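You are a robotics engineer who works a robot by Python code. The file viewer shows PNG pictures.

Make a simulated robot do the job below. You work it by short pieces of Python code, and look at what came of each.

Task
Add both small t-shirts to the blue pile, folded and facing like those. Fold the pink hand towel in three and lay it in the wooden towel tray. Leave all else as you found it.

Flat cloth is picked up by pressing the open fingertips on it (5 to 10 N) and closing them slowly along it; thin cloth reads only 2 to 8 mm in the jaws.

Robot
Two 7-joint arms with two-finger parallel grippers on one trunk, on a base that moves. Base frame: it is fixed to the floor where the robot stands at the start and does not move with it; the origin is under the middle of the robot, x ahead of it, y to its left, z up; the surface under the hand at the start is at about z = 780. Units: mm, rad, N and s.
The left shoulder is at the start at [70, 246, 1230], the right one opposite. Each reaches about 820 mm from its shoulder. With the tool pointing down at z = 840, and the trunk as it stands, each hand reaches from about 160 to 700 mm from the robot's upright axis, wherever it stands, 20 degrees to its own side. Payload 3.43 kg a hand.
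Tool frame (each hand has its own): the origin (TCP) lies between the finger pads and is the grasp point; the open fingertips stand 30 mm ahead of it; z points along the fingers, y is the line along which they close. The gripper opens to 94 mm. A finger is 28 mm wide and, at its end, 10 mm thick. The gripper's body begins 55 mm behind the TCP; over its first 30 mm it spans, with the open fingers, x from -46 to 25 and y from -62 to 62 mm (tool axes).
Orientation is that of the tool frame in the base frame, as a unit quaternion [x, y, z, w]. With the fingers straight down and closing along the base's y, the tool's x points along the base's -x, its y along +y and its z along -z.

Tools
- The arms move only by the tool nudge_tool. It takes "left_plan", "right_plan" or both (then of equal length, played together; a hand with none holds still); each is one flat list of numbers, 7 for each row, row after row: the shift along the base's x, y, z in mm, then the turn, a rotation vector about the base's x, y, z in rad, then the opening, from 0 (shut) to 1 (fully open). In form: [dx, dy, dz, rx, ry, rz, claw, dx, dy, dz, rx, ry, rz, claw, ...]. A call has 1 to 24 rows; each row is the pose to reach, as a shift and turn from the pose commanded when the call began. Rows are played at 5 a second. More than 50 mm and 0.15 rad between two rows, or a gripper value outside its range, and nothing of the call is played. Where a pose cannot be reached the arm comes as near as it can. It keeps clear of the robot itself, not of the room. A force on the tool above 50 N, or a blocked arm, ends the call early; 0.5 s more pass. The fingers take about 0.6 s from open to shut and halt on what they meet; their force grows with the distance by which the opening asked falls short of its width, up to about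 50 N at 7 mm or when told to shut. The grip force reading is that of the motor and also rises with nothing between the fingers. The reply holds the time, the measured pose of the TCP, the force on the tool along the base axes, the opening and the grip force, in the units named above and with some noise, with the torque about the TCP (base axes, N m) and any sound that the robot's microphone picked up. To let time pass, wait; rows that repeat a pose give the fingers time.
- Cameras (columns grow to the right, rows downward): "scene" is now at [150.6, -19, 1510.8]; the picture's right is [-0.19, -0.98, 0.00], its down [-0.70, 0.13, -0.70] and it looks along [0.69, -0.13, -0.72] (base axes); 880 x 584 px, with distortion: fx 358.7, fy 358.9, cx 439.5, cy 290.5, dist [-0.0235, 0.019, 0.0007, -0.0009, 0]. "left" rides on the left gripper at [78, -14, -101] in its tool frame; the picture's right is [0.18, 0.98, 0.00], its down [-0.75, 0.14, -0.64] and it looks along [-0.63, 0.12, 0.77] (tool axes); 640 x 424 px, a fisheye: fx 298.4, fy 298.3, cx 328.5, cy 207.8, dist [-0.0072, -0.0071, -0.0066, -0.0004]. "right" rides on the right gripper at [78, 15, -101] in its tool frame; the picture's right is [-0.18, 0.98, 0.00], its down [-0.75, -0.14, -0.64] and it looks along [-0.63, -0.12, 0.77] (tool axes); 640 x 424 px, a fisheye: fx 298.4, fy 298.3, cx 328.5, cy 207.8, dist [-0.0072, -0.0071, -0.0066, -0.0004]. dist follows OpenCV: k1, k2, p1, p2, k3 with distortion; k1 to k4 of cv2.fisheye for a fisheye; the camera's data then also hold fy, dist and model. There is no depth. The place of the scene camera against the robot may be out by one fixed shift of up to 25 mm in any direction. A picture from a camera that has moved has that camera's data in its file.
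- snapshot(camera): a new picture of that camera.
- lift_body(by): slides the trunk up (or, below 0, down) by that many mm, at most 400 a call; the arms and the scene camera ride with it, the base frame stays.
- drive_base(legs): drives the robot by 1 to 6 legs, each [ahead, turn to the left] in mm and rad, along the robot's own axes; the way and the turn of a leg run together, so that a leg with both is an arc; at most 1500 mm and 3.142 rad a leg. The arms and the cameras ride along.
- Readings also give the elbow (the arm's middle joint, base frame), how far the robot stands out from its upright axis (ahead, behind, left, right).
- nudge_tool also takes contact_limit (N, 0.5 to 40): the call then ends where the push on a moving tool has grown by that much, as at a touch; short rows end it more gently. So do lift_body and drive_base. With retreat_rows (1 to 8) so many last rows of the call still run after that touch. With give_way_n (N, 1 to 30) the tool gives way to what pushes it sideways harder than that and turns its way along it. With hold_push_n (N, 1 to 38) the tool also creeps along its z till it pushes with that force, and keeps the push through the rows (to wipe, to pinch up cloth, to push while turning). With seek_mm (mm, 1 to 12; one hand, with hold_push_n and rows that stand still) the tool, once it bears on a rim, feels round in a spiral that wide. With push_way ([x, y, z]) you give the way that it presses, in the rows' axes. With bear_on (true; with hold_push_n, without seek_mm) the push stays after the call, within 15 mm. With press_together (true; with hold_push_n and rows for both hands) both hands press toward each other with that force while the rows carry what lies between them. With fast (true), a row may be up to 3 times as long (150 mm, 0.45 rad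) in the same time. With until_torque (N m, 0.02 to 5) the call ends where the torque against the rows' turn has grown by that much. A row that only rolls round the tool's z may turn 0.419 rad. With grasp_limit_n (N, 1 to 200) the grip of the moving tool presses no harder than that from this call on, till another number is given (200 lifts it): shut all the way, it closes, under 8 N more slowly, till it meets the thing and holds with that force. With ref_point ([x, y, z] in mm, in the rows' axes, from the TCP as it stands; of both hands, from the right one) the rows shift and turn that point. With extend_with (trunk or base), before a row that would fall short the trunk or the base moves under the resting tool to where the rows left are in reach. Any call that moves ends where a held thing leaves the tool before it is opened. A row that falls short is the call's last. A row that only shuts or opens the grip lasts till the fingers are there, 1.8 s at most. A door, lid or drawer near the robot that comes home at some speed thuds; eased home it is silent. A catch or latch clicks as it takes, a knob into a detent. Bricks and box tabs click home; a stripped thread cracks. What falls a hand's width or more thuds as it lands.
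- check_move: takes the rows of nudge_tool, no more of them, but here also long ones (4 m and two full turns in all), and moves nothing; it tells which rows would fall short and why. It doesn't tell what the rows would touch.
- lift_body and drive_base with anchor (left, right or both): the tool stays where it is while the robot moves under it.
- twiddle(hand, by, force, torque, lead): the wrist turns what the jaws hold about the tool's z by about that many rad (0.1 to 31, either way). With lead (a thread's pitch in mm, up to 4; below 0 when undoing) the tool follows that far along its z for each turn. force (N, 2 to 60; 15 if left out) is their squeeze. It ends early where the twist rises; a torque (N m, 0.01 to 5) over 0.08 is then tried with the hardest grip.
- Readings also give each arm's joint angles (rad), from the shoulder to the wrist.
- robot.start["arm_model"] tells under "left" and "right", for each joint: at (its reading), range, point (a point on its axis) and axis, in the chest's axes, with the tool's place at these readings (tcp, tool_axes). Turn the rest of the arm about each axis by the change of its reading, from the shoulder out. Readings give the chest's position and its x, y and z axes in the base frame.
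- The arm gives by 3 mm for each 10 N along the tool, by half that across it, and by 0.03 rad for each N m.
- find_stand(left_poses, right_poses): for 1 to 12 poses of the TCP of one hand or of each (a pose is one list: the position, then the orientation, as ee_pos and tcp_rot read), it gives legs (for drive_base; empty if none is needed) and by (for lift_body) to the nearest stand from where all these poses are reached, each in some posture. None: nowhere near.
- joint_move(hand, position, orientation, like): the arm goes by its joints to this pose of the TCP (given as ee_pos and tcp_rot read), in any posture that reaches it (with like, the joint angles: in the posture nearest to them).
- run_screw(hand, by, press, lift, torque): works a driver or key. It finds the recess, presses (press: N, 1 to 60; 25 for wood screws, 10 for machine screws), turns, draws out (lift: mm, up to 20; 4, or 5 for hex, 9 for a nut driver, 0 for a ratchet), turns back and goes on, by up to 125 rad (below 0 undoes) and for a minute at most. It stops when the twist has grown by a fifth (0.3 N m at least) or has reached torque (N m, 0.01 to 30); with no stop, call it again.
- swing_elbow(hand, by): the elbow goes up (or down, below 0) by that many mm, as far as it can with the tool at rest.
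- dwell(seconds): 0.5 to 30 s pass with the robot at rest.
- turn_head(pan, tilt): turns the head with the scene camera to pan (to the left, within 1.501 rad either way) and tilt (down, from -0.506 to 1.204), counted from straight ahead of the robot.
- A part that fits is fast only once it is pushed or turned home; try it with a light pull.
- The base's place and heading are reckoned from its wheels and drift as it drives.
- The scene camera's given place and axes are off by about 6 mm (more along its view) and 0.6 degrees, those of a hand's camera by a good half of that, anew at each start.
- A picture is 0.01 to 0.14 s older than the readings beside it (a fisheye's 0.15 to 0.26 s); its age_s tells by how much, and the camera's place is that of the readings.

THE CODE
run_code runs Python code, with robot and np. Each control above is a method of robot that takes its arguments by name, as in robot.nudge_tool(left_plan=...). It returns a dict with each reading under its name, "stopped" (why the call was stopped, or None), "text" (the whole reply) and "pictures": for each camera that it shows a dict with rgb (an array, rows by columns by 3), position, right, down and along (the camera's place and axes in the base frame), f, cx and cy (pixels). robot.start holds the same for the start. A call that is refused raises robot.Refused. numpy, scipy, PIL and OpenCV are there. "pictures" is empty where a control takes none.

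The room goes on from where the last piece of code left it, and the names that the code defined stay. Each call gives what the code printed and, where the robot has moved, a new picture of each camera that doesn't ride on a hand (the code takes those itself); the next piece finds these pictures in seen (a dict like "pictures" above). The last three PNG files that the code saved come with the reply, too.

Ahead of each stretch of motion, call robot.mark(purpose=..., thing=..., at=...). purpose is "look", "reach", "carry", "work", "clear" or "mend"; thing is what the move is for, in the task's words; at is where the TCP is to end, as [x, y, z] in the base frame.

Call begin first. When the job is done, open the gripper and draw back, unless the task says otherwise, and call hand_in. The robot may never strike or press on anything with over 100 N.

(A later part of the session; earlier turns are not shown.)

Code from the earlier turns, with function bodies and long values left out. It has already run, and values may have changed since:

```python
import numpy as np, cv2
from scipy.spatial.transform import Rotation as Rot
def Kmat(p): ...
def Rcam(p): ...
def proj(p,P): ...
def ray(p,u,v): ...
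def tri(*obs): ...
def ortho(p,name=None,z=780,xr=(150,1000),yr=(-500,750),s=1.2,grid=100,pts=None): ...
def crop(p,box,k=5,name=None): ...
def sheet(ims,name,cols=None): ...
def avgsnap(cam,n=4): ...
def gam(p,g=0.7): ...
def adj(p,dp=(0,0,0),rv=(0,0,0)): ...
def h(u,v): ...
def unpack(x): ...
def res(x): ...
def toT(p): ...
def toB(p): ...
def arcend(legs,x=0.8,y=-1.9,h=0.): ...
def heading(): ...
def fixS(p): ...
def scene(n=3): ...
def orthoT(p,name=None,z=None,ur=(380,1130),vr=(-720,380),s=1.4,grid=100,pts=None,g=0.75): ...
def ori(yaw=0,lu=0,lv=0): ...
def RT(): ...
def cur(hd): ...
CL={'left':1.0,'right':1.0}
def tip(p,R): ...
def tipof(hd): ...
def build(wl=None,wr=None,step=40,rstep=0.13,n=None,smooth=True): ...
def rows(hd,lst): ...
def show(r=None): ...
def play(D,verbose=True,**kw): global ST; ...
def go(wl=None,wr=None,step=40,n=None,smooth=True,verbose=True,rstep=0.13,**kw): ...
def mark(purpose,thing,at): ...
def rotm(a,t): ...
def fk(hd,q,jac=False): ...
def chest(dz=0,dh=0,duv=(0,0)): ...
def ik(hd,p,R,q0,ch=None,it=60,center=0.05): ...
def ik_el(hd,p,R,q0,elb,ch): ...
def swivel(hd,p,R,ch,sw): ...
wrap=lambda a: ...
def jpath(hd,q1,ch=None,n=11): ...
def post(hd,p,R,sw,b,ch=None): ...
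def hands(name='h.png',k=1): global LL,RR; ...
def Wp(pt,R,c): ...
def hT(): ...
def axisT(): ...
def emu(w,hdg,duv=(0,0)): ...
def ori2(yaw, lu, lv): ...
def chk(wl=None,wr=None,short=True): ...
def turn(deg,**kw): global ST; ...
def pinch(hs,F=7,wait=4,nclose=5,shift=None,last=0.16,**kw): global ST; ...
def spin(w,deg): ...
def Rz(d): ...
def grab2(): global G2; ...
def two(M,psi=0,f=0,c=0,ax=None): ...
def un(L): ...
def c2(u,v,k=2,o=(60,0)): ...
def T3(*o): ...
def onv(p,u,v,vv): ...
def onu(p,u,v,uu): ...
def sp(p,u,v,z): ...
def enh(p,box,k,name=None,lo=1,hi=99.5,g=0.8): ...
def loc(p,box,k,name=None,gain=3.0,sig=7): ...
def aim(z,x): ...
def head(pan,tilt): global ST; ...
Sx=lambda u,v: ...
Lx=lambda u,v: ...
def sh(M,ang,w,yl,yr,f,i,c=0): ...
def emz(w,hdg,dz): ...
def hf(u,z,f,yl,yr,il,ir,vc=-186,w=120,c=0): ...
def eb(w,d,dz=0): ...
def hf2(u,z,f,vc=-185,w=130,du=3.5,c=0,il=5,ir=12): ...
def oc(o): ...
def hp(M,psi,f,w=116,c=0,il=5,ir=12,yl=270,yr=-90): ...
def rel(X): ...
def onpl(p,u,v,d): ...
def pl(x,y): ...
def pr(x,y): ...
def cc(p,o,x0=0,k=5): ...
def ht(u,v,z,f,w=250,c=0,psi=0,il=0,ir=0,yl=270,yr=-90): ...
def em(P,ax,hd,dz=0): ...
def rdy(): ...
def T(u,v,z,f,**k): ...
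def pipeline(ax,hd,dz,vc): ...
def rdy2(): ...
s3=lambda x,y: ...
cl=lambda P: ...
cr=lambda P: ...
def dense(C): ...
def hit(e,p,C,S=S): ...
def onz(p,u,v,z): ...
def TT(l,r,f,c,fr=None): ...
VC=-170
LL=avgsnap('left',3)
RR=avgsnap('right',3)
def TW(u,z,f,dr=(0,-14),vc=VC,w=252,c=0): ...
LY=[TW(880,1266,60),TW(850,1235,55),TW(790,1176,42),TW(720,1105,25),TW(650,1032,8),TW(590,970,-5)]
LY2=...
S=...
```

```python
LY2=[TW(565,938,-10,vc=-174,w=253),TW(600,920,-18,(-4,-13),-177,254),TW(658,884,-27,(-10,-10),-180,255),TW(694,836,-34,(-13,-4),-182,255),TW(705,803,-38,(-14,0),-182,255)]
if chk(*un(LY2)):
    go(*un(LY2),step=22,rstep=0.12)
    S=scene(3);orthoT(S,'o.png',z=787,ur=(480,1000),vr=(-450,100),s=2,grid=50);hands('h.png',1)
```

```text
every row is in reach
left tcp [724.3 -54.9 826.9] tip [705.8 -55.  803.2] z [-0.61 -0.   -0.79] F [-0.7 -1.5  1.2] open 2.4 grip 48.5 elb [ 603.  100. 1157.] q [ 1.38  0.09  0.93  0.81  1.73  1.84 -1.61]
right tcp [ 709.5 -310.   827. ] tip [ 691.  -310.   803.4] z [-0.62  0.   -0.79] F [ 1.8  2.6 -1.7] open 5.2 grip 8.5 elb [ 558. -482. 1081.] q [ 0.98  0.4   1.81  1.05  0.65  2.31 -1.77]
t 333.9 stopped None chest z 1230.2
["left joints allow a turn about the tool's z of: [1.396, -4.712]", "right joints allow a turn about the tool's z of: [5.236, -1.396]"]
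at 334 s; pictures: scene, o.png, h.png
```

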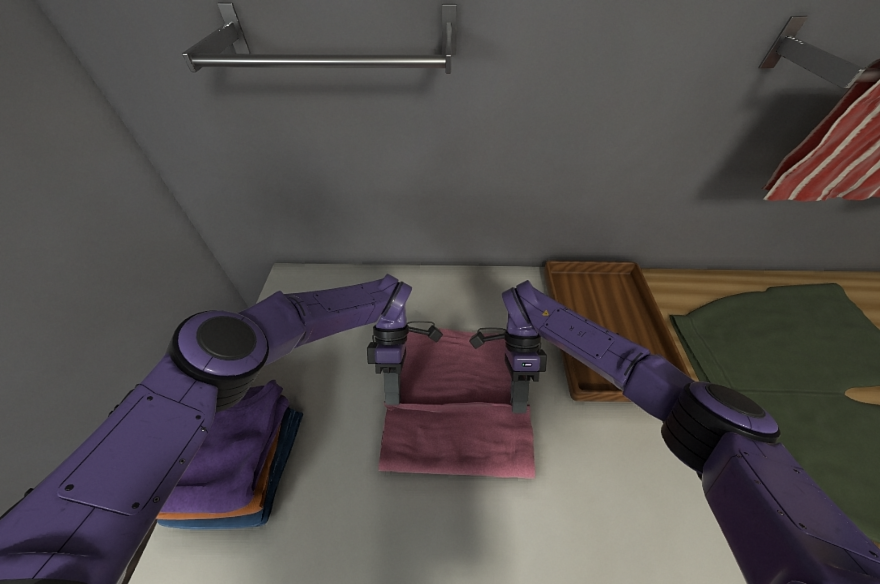

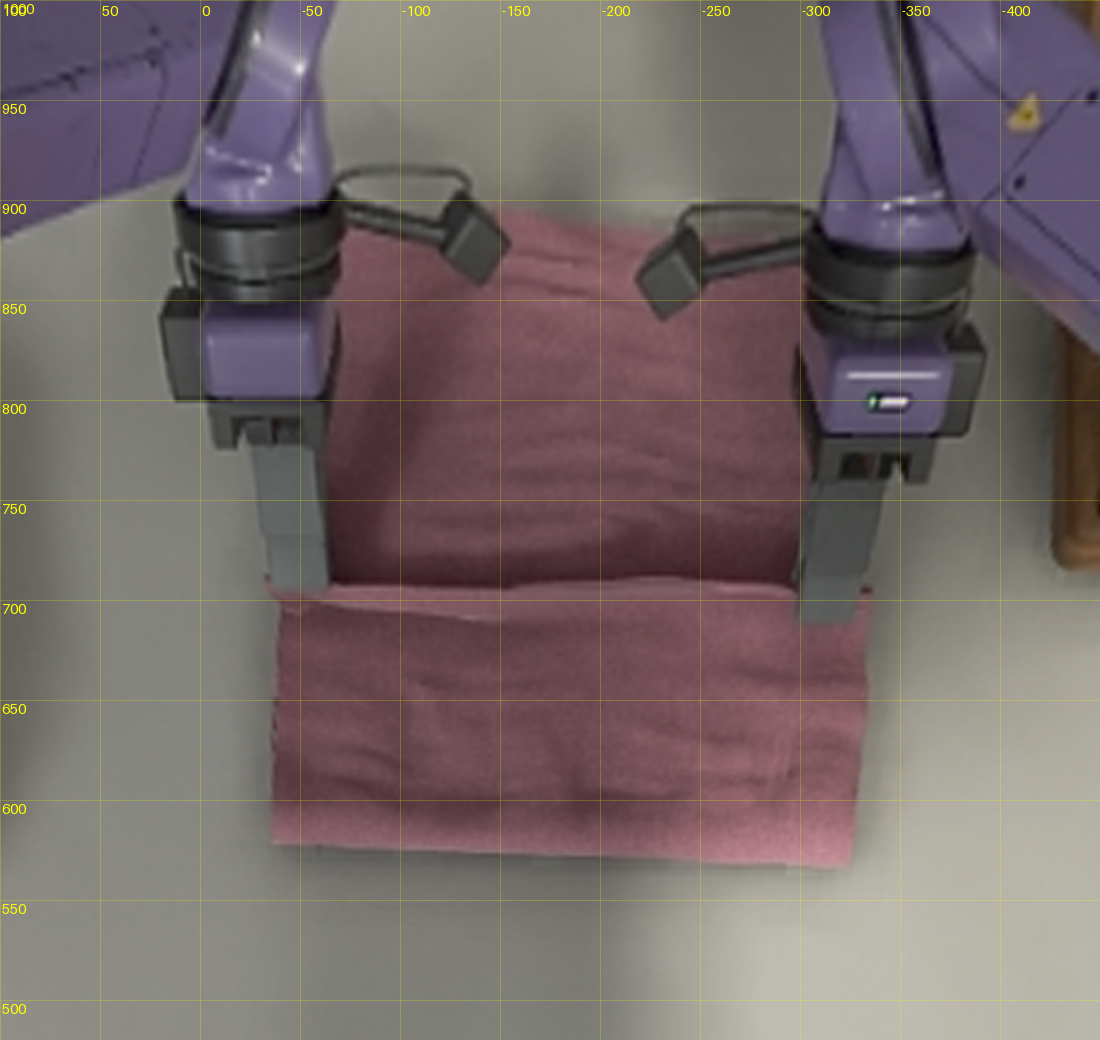

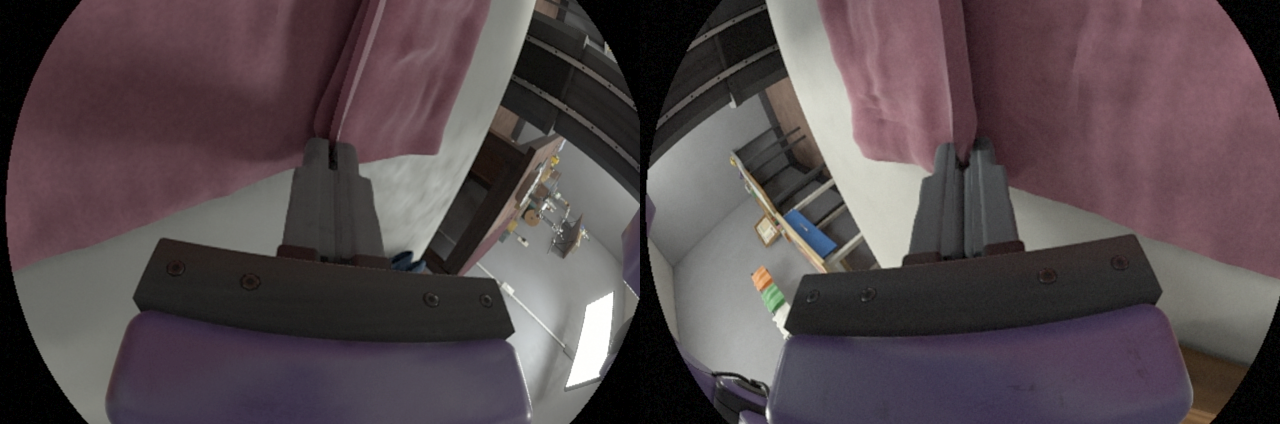

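```python
def TL_(ul,ur,z,f,c,vl=-55,vr=-310,psi=0):
    Q=Rz(psi)*Rot.from_rotvec(np.radians([0,-f,0]))
    return Wp((ul,vl,z),Q*ori(90),c),Wp((ur,vr,z),Q*ori(-90),c)
RL=[TL_(710,694,799,-38,0),TL_(712,696,800,-36,.2),TL_(730,716,799,-26,.2),TL_(752,742,799,-14,.22)]
HV=[TL_(805,795,828,-5,.3,-56,-310,-1),TL_(868,857,822,2,.37,-58,-310,-2.3)]
if chk(*un(RL+HV+[TL_(870,859,782,2,.37,-58,-310,-2.3)])):
    mark('clear','pink hand towel',(760,-182,828))
    go(*un(RL),n=[1,2,2,2],verbose=False)
    mark('reach','pink hand towel (far corners)',(864,-184,814))
    go(*un(HV),step=30)
    S=scene(3);LL=avgsnap('left',3);RR=avgsnap('right',3)
    orthoT(S,'o.png',z=786,ur=(480,1000),vr=(-450,100),s=2,grid=50)
    sheet([orthoT(LL,None,z=783,ur=(820,930),vr=(-130,0),s=4,grid=20),orthoT(RR,None,z=783,ur=(820,930),vr=(-370,-240),s=4,grid=20)],'o2.png')
    sheet([crop(gam(p),(0,0,640,424),1) for p in(LL,RR)],'h.png')
```

```text
every row is in reach
left tcp [866.  -57.8 852. ] tip [867.  -57.7 822. ] z [ 0.03  0.   -1.  ] F [-0.5  0.8  0.5] open 34.4 grip 0.0 elb [ 610.  110. 1189.] q [ 1.48  0.13  1.02  0.88  1.51  1.25 -1.26]
right tcp [ 855.2 -310.   851.5] tip [ 856.2 -310.1  821.5] z [ 0.03 -0.   -1.  ] F [ 0.7 -0.5 -0.2] open 34.8 grip 0.1 elb [ 561. -477. 1080.] q [ 0.96  0.37  2.07  1.09  0.38  1.78 -1.49]
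t 338.3 stopped None chest z 1229.9
["left joints allow a turn about the tool's z of: [1.745, -4.189]", "right joints allow a turn about the tool's z of: [4.712, -1.745]"]
at 338 s; pictures: scene, o.png, o2.png, h.png
```

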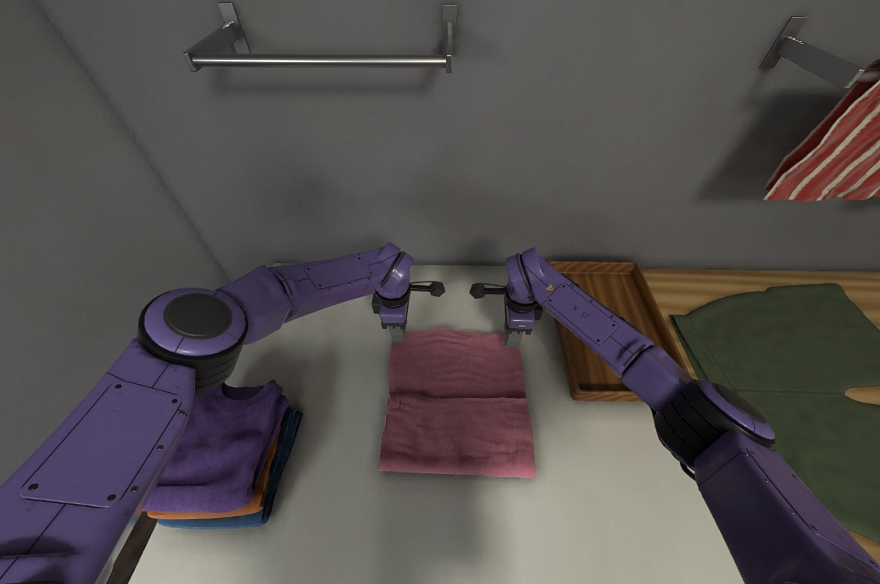

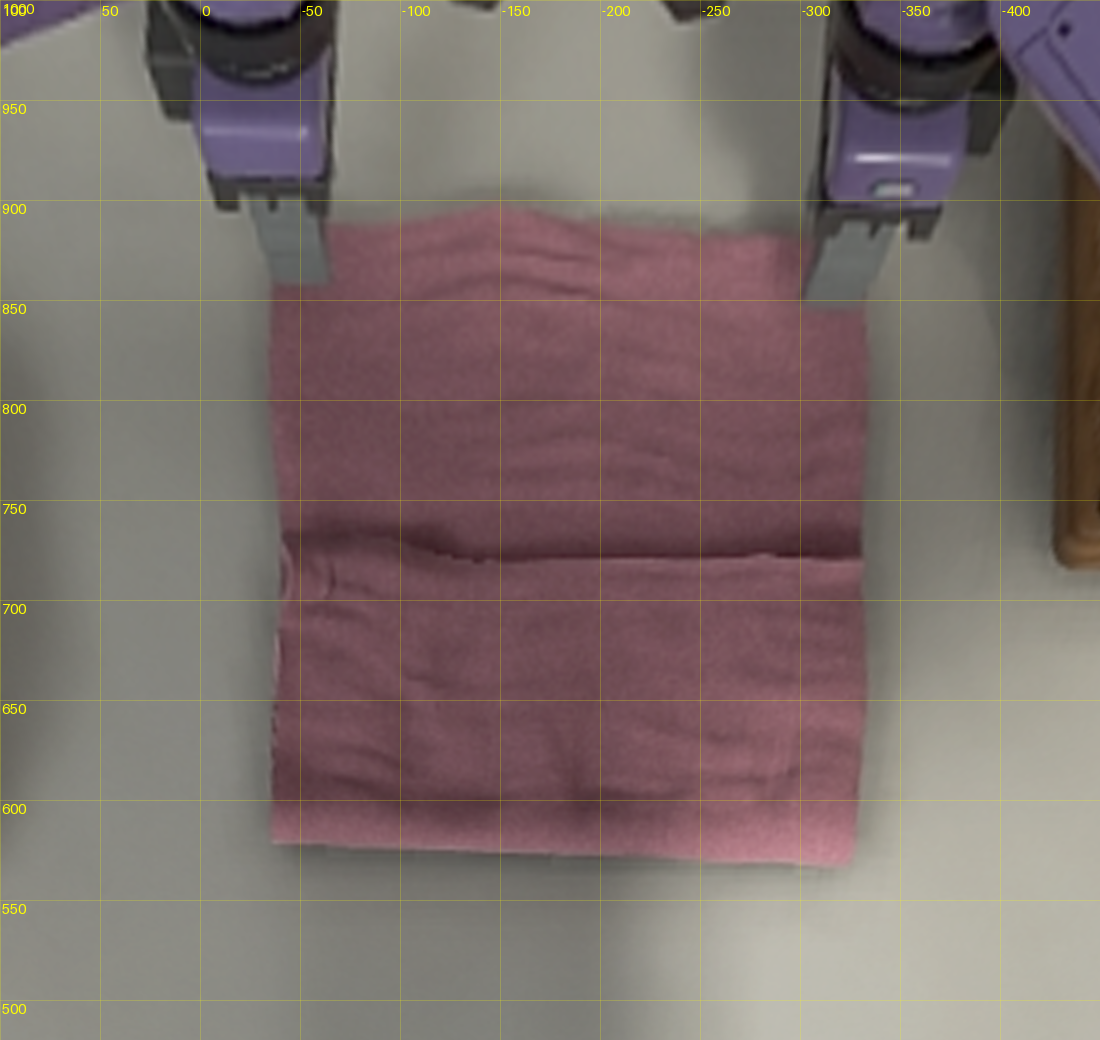

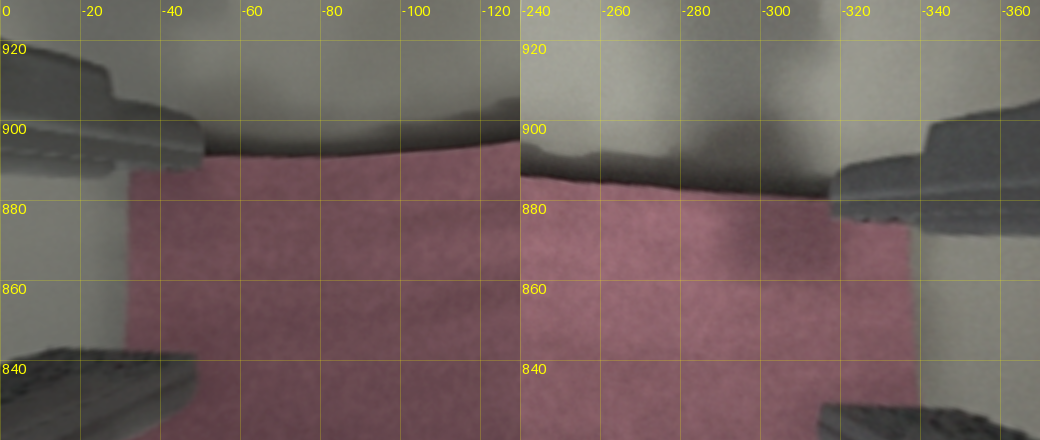

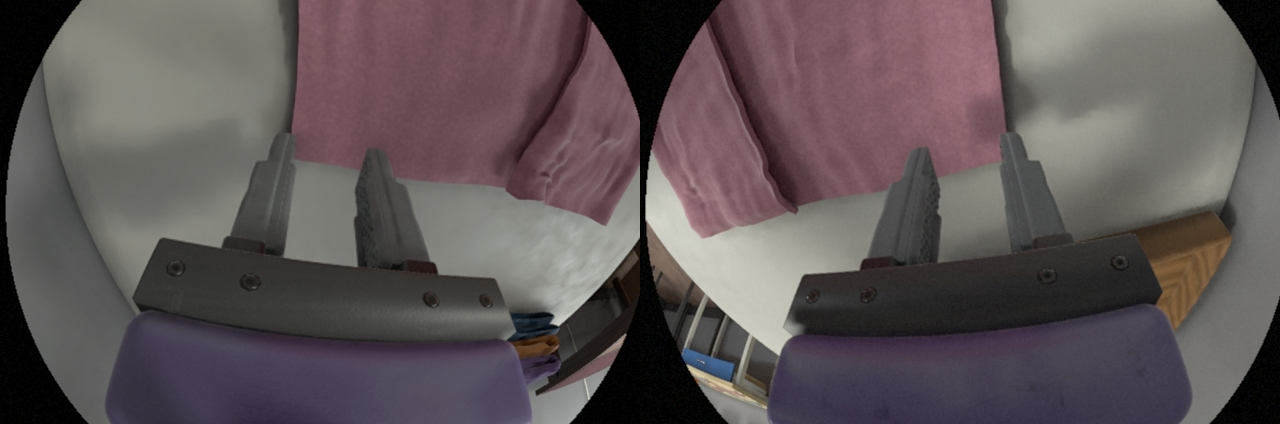

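```python
c=CL['left']
D0=[TL_(870.5,859.5,787,0,c,-56,-312,-2)]
FO=[TL_(848,838,818,3,0,-56,-312,-2),TL_(826,817,852,7,0,-56,-312,-2),TL_(785,776,880,13,0,-56,-311,-2),TL_(733,725,890,20,0,-56,-310,-2),TL_(680,673,876,28,0,-56,-309,-2),TL_(643,637,843,35,0,-56,-308,-2),TL_(626,620,808,40,0,-56,-307,-2)]
if chk(*un(D0+[TL_(870.5,859.5,780,0,c,-56,-312,-2)]+FO)):
    go(*un(D0),step=18,verbose=False)
    pinch(['left','right'],F=7,wait=3,shift={'left':[-14,0,0],'right':[-14,0,0]})
    LL=avgsnap('left',2);RR=avgsnap('right',2)
    sheet([crop(gam(LL,0.8),(230,20,430,240),4),crop(gam(RR,0.8),(230,20,430,240),4)],'h.png')
```

```text
every row is in reach
left tcp [856.8 -56.4 814. ] tip [857.1 -56.5 784. ] z [ 0.01 -0.01 -1.  ] F [-0.  -0.8  7. ] open 4.0 grip 49.9 elb [ 605.  100. 1162.] q [ 1.39  0.1   1.02  0.78  1.53  1.22 -1.3 ]
right tcp [ 846.2 -311.   814. ] tip [ 846.3 -310.9  784. ] z [ 0.  0. -1.] F [2.  0.9 7.2] open 5.2 grip 11.5 elb [ 557. -466. 1070.] q [ 0.92  0.34  2.06  1.    0.42  1.71 -1.49]
t 346.5 stopped None chest z 1229.9
["left joints allow a turn about the tool's z of: [1.571, -4.189]", "right joints allow a turn about the tool's z of: [4.712, -1.745]"]
at 347 s; pictures: scene, h.png
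```

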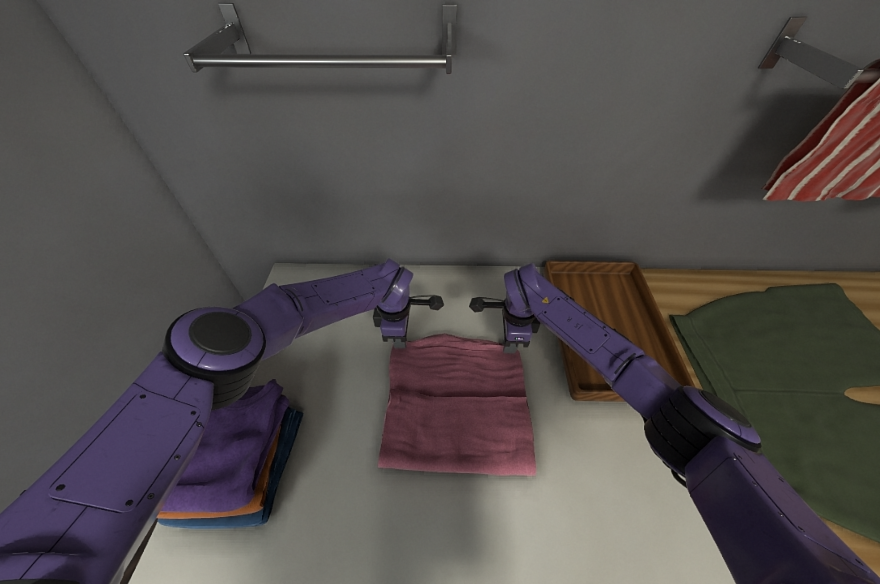

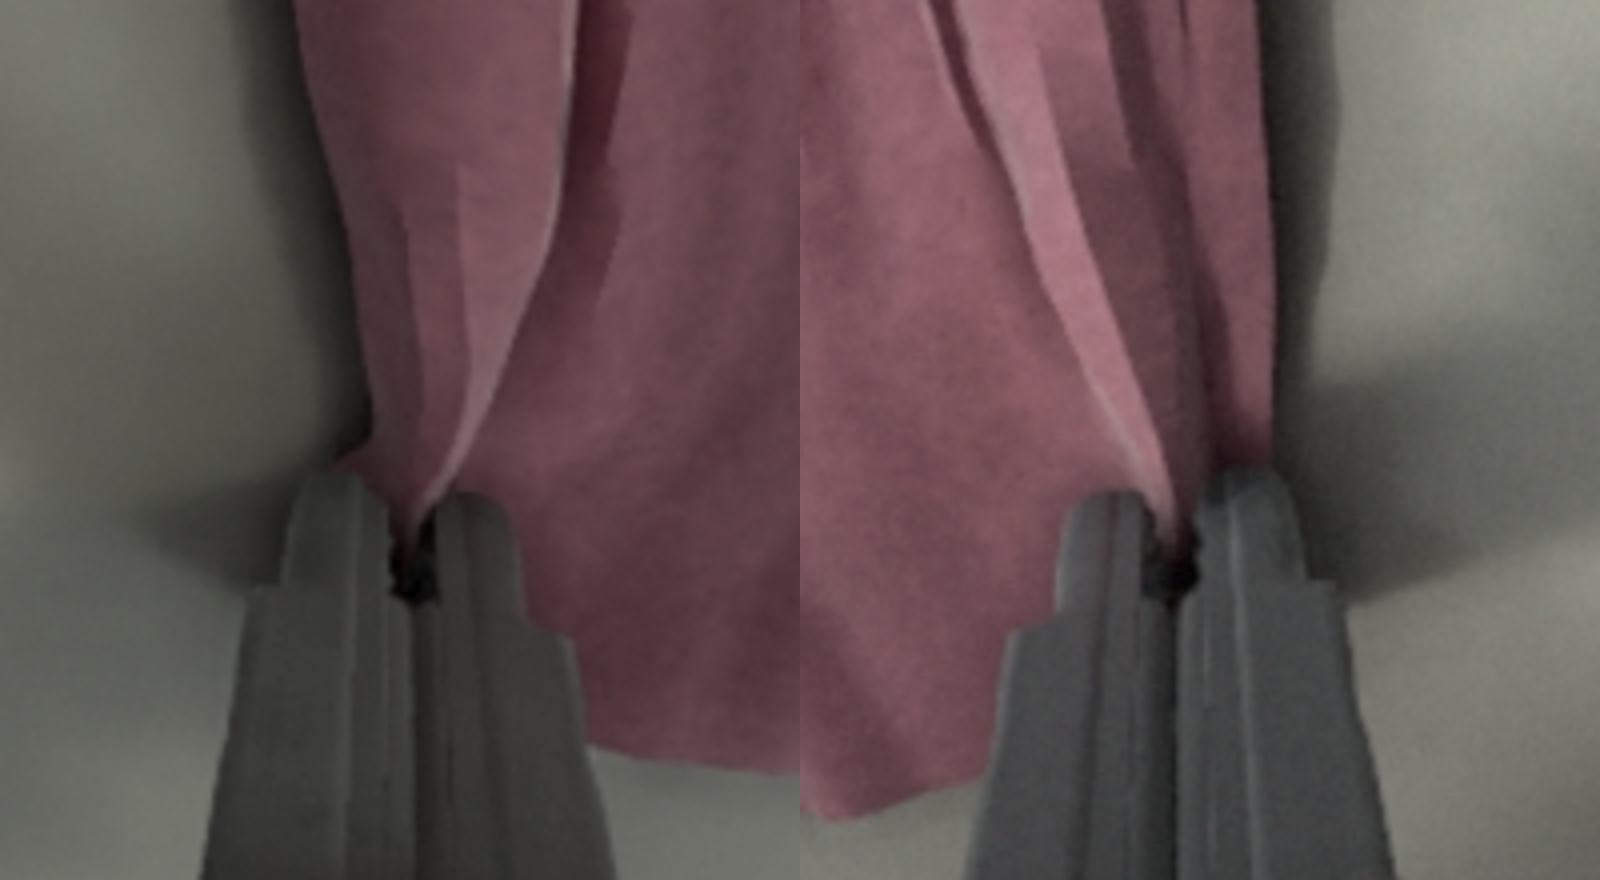

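```python
FO=[TL_(852,842,818,3,0,-56,-312,-2),TL_(830,821,851,7,0,-56,-312,-2),TL_(789,780,878,13,0,-56,-311,-2),TL_(737,729,888,20,0,-56,-310,-2),TL_(685,677,874,28,0,-55,-309,-2),TL_(648,641,843,35,0,-54,-308,-2),TL_(630,623,810,42,0,-54,-307,-2)]
mark('work','pink hand towel: fold last third',(607,-181,832))
if chk(*un(FO)):
    go(*un(FO),step=24,rstep=0.12)
    S=scene(3);orthoT(S,'o.png',z=790,ur=(500,850),vr=(-400,30),s=2.5,grid=50);hands('h.png',1)
```

```text
every row is in reach
left tcp [609.5 -53.2 828.7] tip [629.4 -53.8 806.2] z [ 0.66 -0.02 -0.75] F [ 0.3  0.  -0.1] open 3.8 grip 50.4 elb [ 609.  144. 1216.] q [ 1.61  0.22  0.58  2.2  -0.17  1.59  0.46]
right tcp [ 602.2 -307.1  828.9] tip [ 622.1 -307.8  806.5] z [ 0.66 -0.02 -0.75] F [0.7 2.7 1. ] open 4.8 grip 9.6 elb [ 393. -618. 1053.] q [ 0.33  0.96  1.77  2.29 -0.7   1.58 -0.49]
t 350.7 stopped None chest z 1229.1
["left joints allow a turn about the tool's z of: [1.571, -4.189]", "right joints allow a turn about the tool's z of: [4.014, -4.189]"]
at 351 s; pictures: scene, o.png, h.png
```

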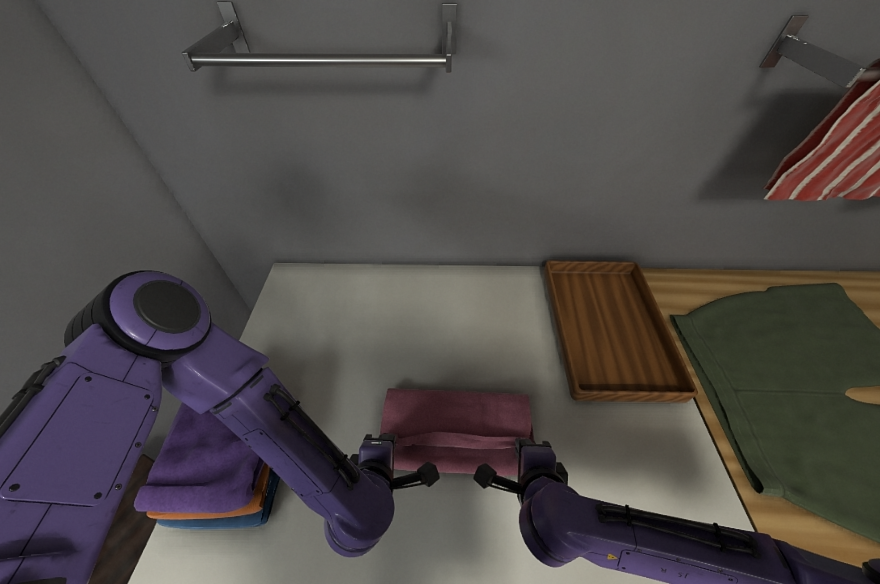

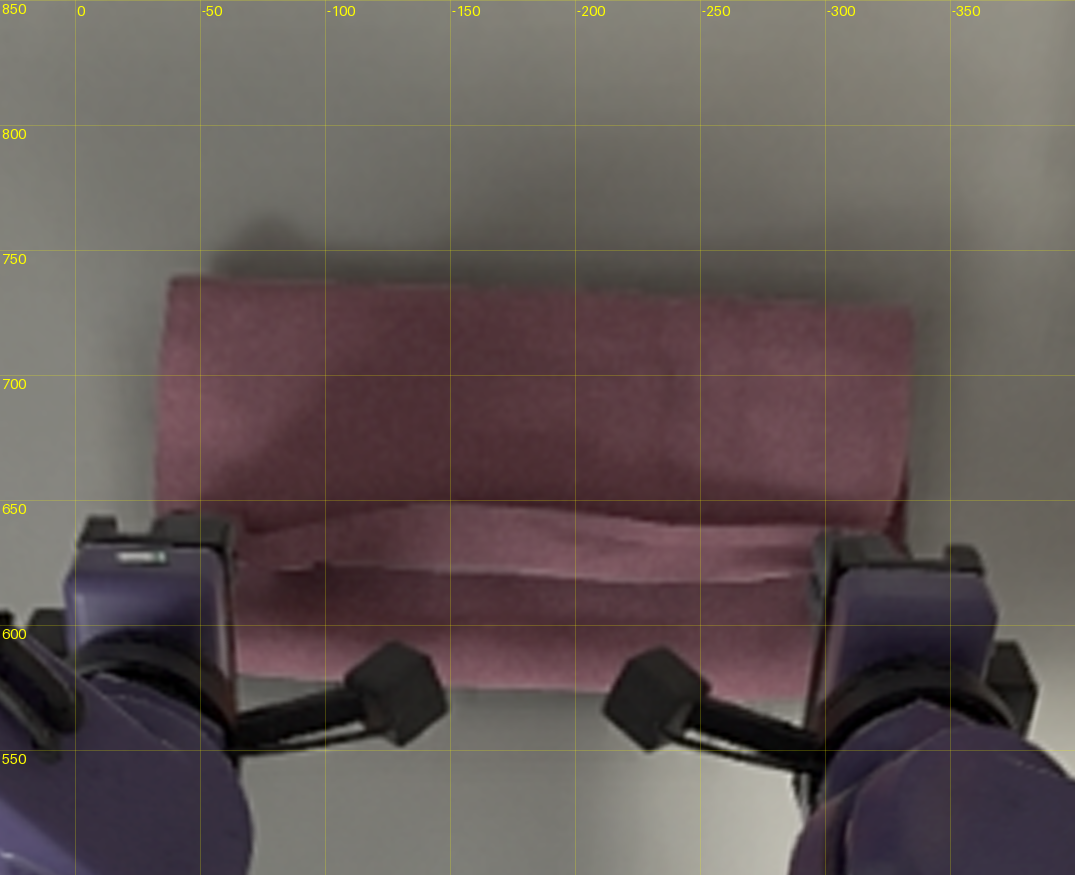

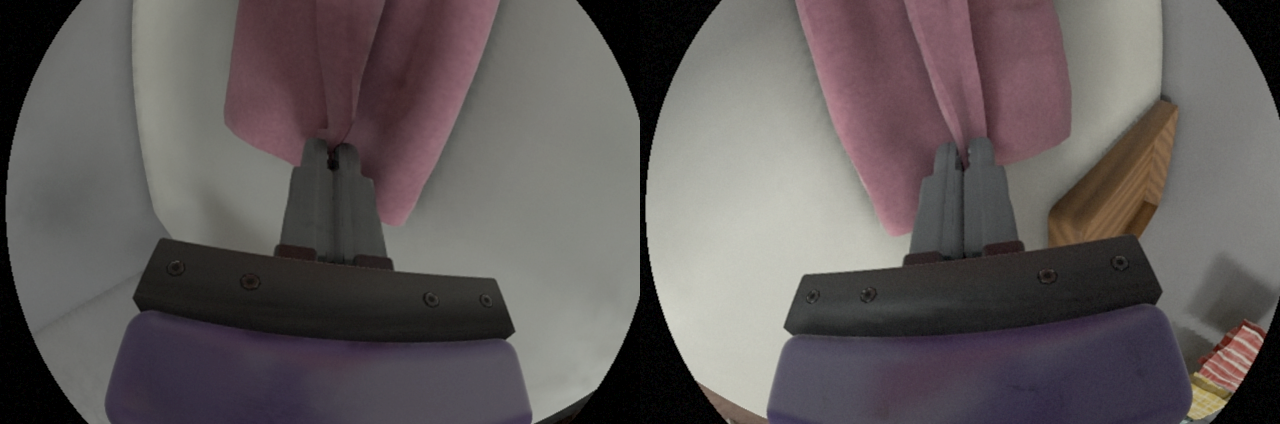

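```python
RL=[TL_(628,621,806,42,0,-54,-307,-2),TL_(627,620,807,40,.2,-54,-307,-2),TL_(604,597,806,28,.2,-54,-307,-2),TL_(575,567,805,12,.2,-54,-307,-2),TL_(556,548,810,6,.22,-54,-307,-2)]
chk(*un(RL))
def PA(M,psi,f,c=0,w=102): return hp(M,psi,f,w=w,c=c,il=8,ir=14,yl=270,yr=-90)
def PB(M,psi,f,c=0,w=102): return hp(M,psi,f,w=w,c=c,il=14,ir=8,yl=90,yr=-270)
trA=[(Wp((610,-40,860),ori(125),.4),Wp((560,-250,860),ori(-125),.4)),(Wp((700,-40,870),ori(160),.5),Wp((570,-170,860),ori(-160,8,0),.5)),PA((662,-55,840),-92,7,.53),PA((662,-55,787),-92,7,.53),PA((680,-110,900),-80,15),PA((720,-190,1020),-55,30)]
trB=[(Wp((560,-110,860),ori(125),.4),Wp((610,-320,860),ori(-125),.4)),(Wp((570,-190,860),ori(160,8,0),.5),Wp((700,-320,870),ori(-160),.5)),PB((652,-313,840),88,7,.53),PB((652,-313,787),88,7,.53),PB((680,-270,900),78,15),PB((740,-230,1020),55,30)]
for nm,tr,PP in(('A',trA,PA),('B',trB,PB)):
    print(nm,end=' ');chk(*un(RL[-1:]+tr))
    for ax,hd in(((348,-173),-25),((345,-232),-20),((320,-260),-15),((300,-330),-10)):
        P=[PP((u,-557,z),0,f) for u,z,f in((1015,1110,55),(1015,1040,55),(900,920,38),(803,797,12),(780,860,5))]
        print('  ',ax,hd,end=' ');chk(*un(RL[-1:]+tr+em(P,ax,hd)))
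```

```text
every row is in reach
A every row is in reach
   (348, -173) -25 left: row 8, 9, 10, 11, 12 (row 8: the arm would meet the other arm; short by 102.0 mm and 2.234 | right: row 8 (row 8: the arm would meet the other arm; short by 164.0 mm and 0.628
   (345, -232) -20 left: row 8, 9, 11, 12 (row 8: the arm would meet the other arm; short by 96.0 mm and 2.339 | right: row 8 (row 8: the arm would meet the other arm; short by 158.0 mm and 0.628
   (320, -260) -15 left: row 8, 9, 10, 11, 12 (row 8: the arm would meet the other arm; short by 108.0 mm and 2.461 | right: row 8 (row 8: the arm would meet the other arm; short by 162.0 mm and 0.593
   (300, -330) -10 left: row 8, 9, 10, 11, 12 (row 8: the arm would meet the other arm; short by 110.0 mm and 2.583 | right: row 8 (row 8: the arm would meet the other arm; short by 162.0 mm and 0.576
B every row is in reach
   (348, -173) -25 every row is in reach
   (345, -232) -20 every row is in reach
   (320, -260) -15 every row is in reach
   (300, -330) -10 every row is in reach
at 351 s; pictures: scene
```

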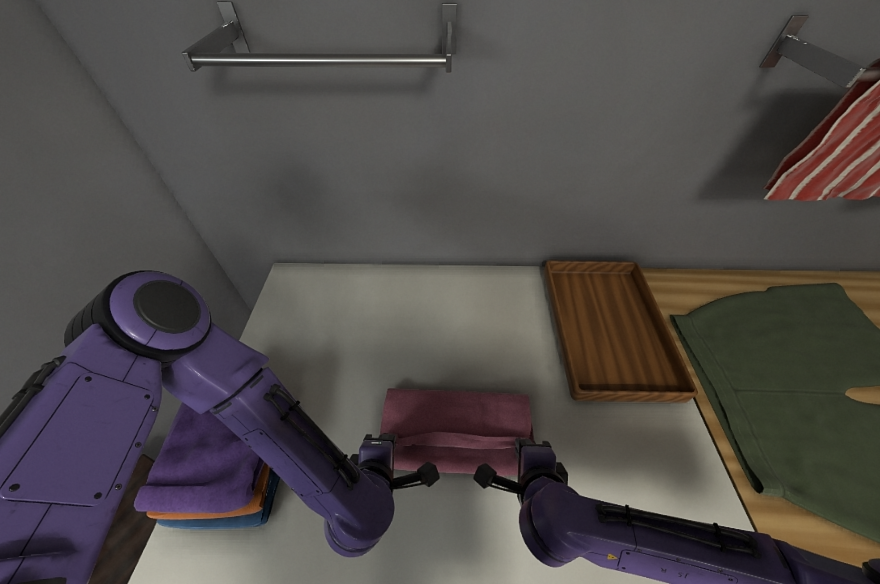

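```python
mark('clear','pink hand towel',(550,-181,860))
go(*un(RL+[(Wp((552,-75,845),ori(105,3,0),.35),Wp((560,-312,845),ori(-105,3,0),.35))]),n=[1,2,3,3,2,3])
S=scene(3);orthoT(S,'o.png',z=792,ur=(500,850),vr=(-400,30),s=2.5,grid=50);hands('h.png',1)
```

```text
left tcp [550.7 -74.5 875.1] tip [552.5 -74.5 845.2] z [ 0.06 -0.   -1.  ] F [0.1 1.1 0. ] open 32.4 grip 0.0 elb [ 590.  207. 1242.] q [1.69 0.47 0.91 2.27 0.82 1.25 0.23]
right tcp [ 558.9 -312.   874.7] tip [ 560.7 -312.1  844.8] z [ 0.06 -0.   -1.  ] F [ 0.3 -0.3 -0.4] open 33.2 grip 0.1 elb [ 422. -624. 1074.] q [ 0.49  0.99  2.01  2.38  0.15  1.93 -0.68]
t 354.0 stopped None chest z 1228.8
["left joints allow a turn about the tool's z of: [3.84, -4.887]", "right joints allow a turn about the tool's z of: [4.189, -5.236]"]
at 354 s; pictures: scene, o.png, h.png
```

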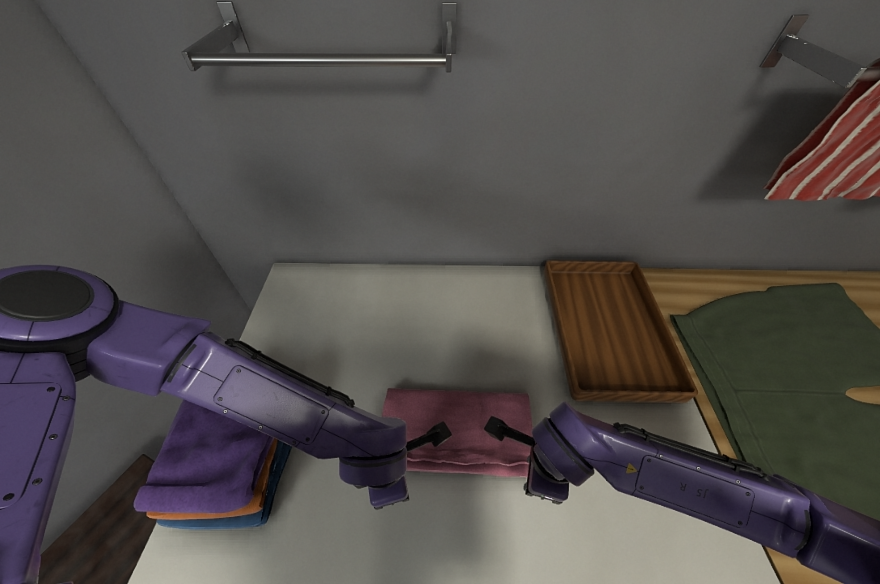

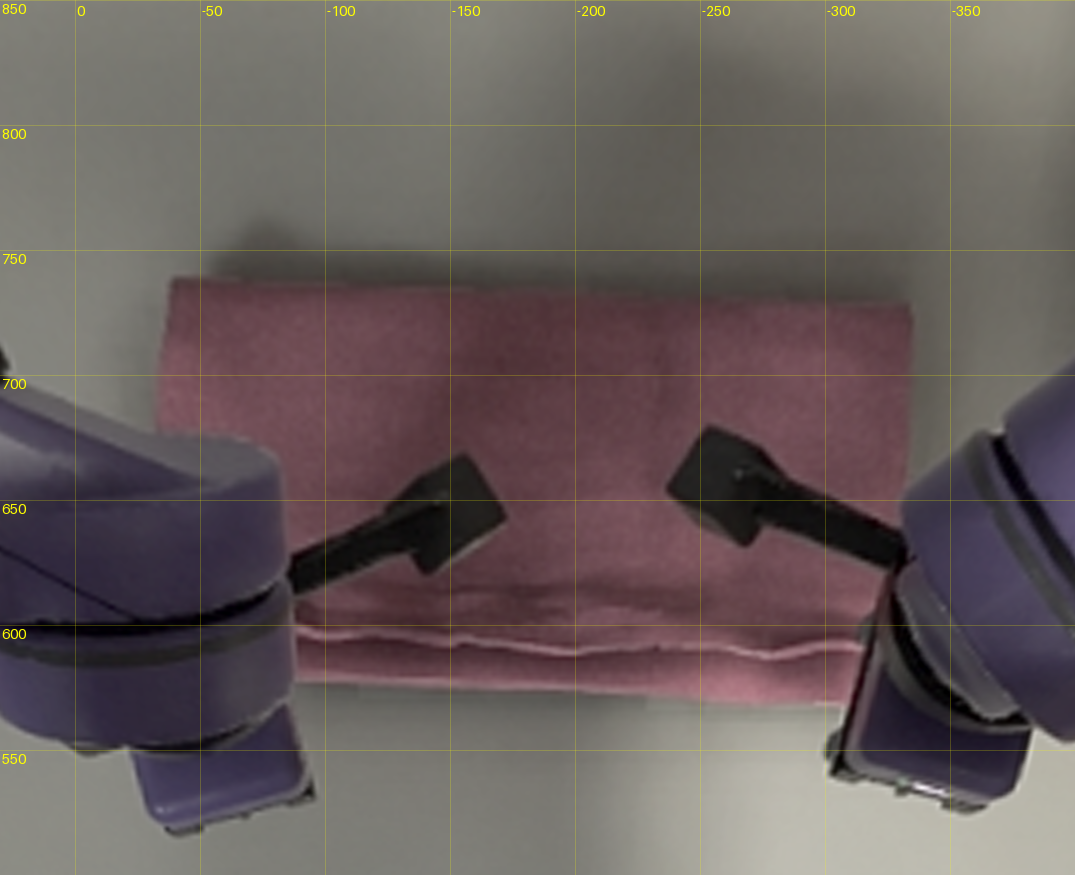

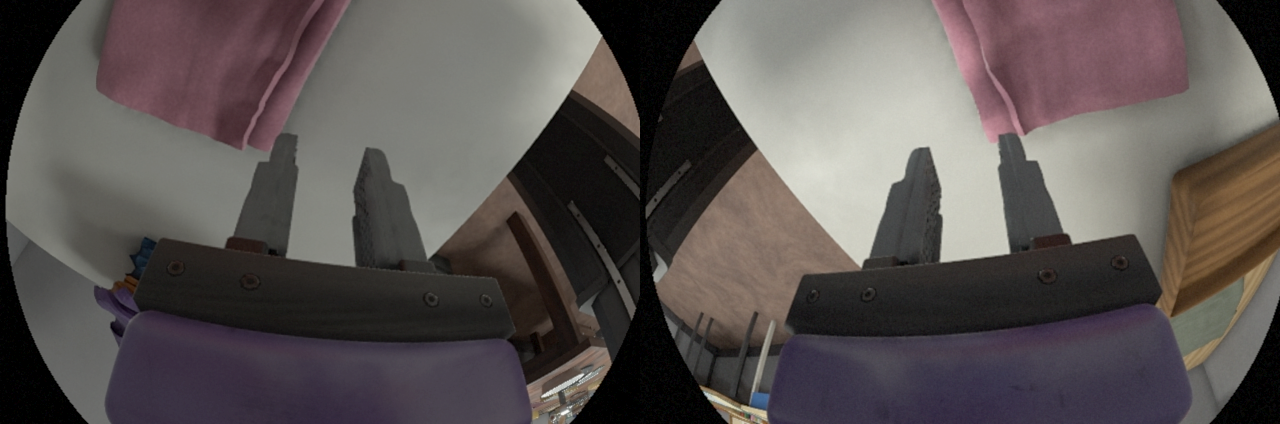

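```python
TR=[(Wp((560,-170,858),ori(140,6,0),.45),Wp((650,-320,862),ori(-140,0,0),.45)),(Wp((585,-265,850),ori(168,12,3),.52),Wp((700,-316,850),ori(-172,-6,4),.52)),PB((654,-310,826),87,7,.53,w=100)]
mark('reach','pink hand towel (folded, right end)',(654,-313,818))
if chk(*un(TR+[PB((654,-310,787),87,7,.53,w=100)])):
    go(*un(TR),step=35,rstep=0.14)
    LL=avgsnap('left',3);RR=avgsnap('right',3)
    sheet([orthoT(LL,None,z=787,ur=(550,750),vr=(-370,-250),s=4,grid=20),orthoT(RR,None,z=787,ur=(550,750),vr=(-370,-250),s=4,grid=20)],'o2.png')
    sheet([crop(gam(p),(0,0,640,424),1) for p in(LL,RR)],'h.png')
```

```text
every row is in reach
left tcp [ 596.  -310.9  855. ] tip [ 603.4 -307.7  826.1] z [ 0.24  0.1  -0.96] F [-0.   2.2  0.1] open 49.6 grip 0.0 elb [ 579.  -18. 1157.] q [ 1.34 -0.31  1.18  1.38  0.68  1.65  1.25]
right tcp [ 707.3 -316.4  855.9] tip [ 703.3 -312.6  826.4] z [-0.13  0.13 -0.98] F [ 0.2 -1.3 -0.3] open 49.2 grip 0.0 elb [ 479. -561. 1045.] q [0.62 0.68 2.23 1.72 0.42 1.99 0.18]
t 357.0 stopped None chest z 1230.0
["left joints allow a turn about the tool's z of: [4.363, -2.269]", "right joints allow a turn about the tool's z of: [3.142, -3.491]"]
at 357 s; pictures: scene, o2.png, h.png
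```

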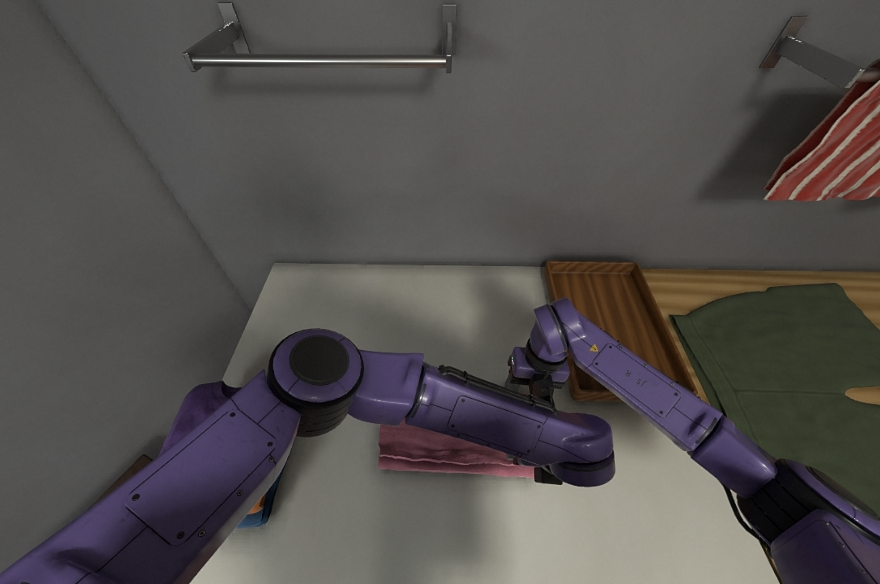

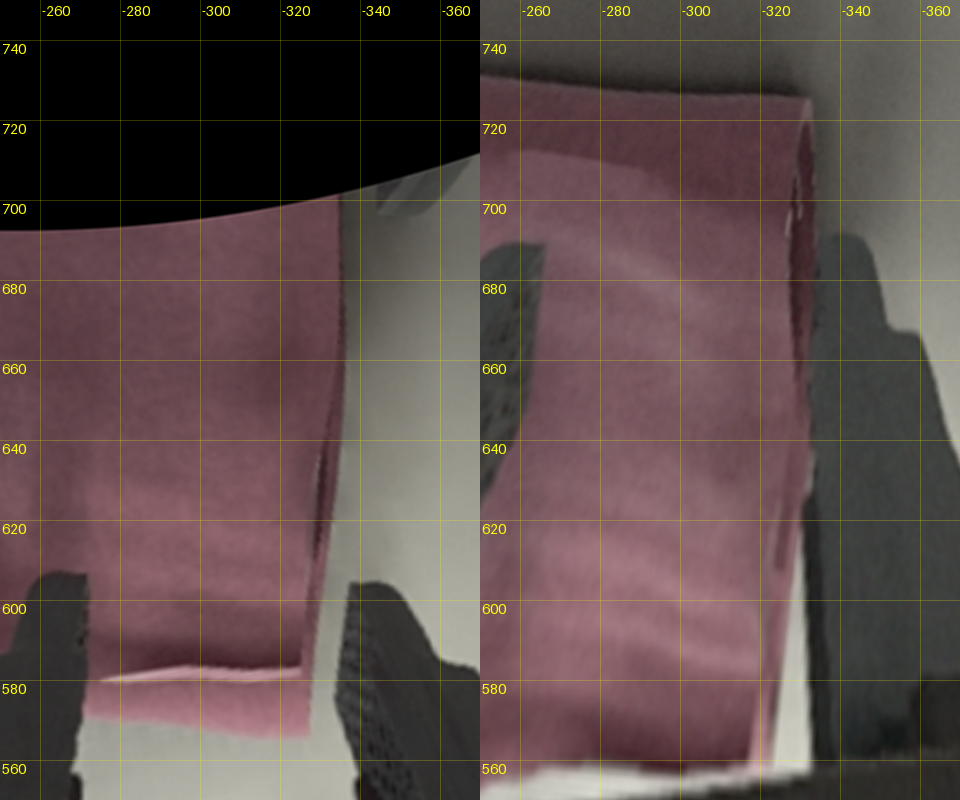

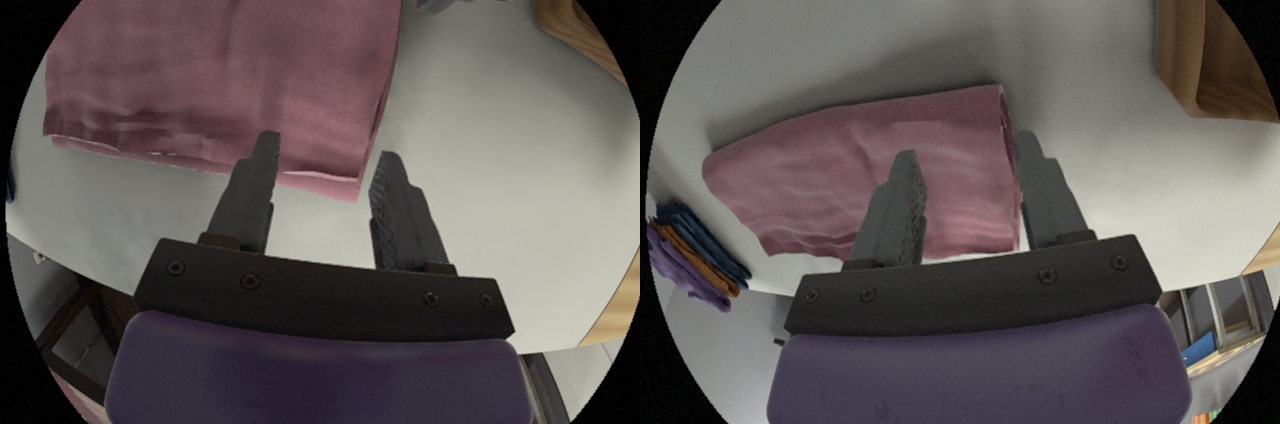

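```python
c=CL['left']
go(*un([PB((654,-312.5,792),87.5,7,c,w=100)]),step=17,verbose=False)
s_=Rz(87.5).apply([15,0,0])
pinch(['left','right'],F=7,wait=4,last=0.22,shift={'left':s_,'right':s_})
LL=avgsnap('left',2);RR=avgsnap('right',2)
sheet([crop(gam(LL,0.7),(230,20,430,240),4),crop(gam(RR,0.7),(230,20,430,240),4)],'h.png')
```

```text
left tcp [ 597.3 -299.8  819.4] tip [ 605.  -296.7  790.6] z [ 0.25  0.1  -0.96] F [ 2.4 -2.5  7. ] open 8.8 grip 49.9 elb [ 575.  -13. 1138.] q [ 1.27 -0.3   1.13  1.35  0.64  1.59  1.3 ]
right tcp [ 708.3 -304.2  817.6] tip [ 704.3 -300.2  788.1] z [-0.13  0.14 -0.98] F [-1.5 -2.3  7.2] open 10.4 grip 47.0 elb [ 477. -545. 1032.] q [0.59 0.62 2.21 1.63 0.41 1.88 0.19]
t 361.2 stopped None chest z 1230.0
["left joints allow a turn about the tool's z of: [4.363, -2.269]", "right joints allow a turn about the tool's z of: [3.142, -3.491]"]
at 361 s; pictures: scene, h.png
```

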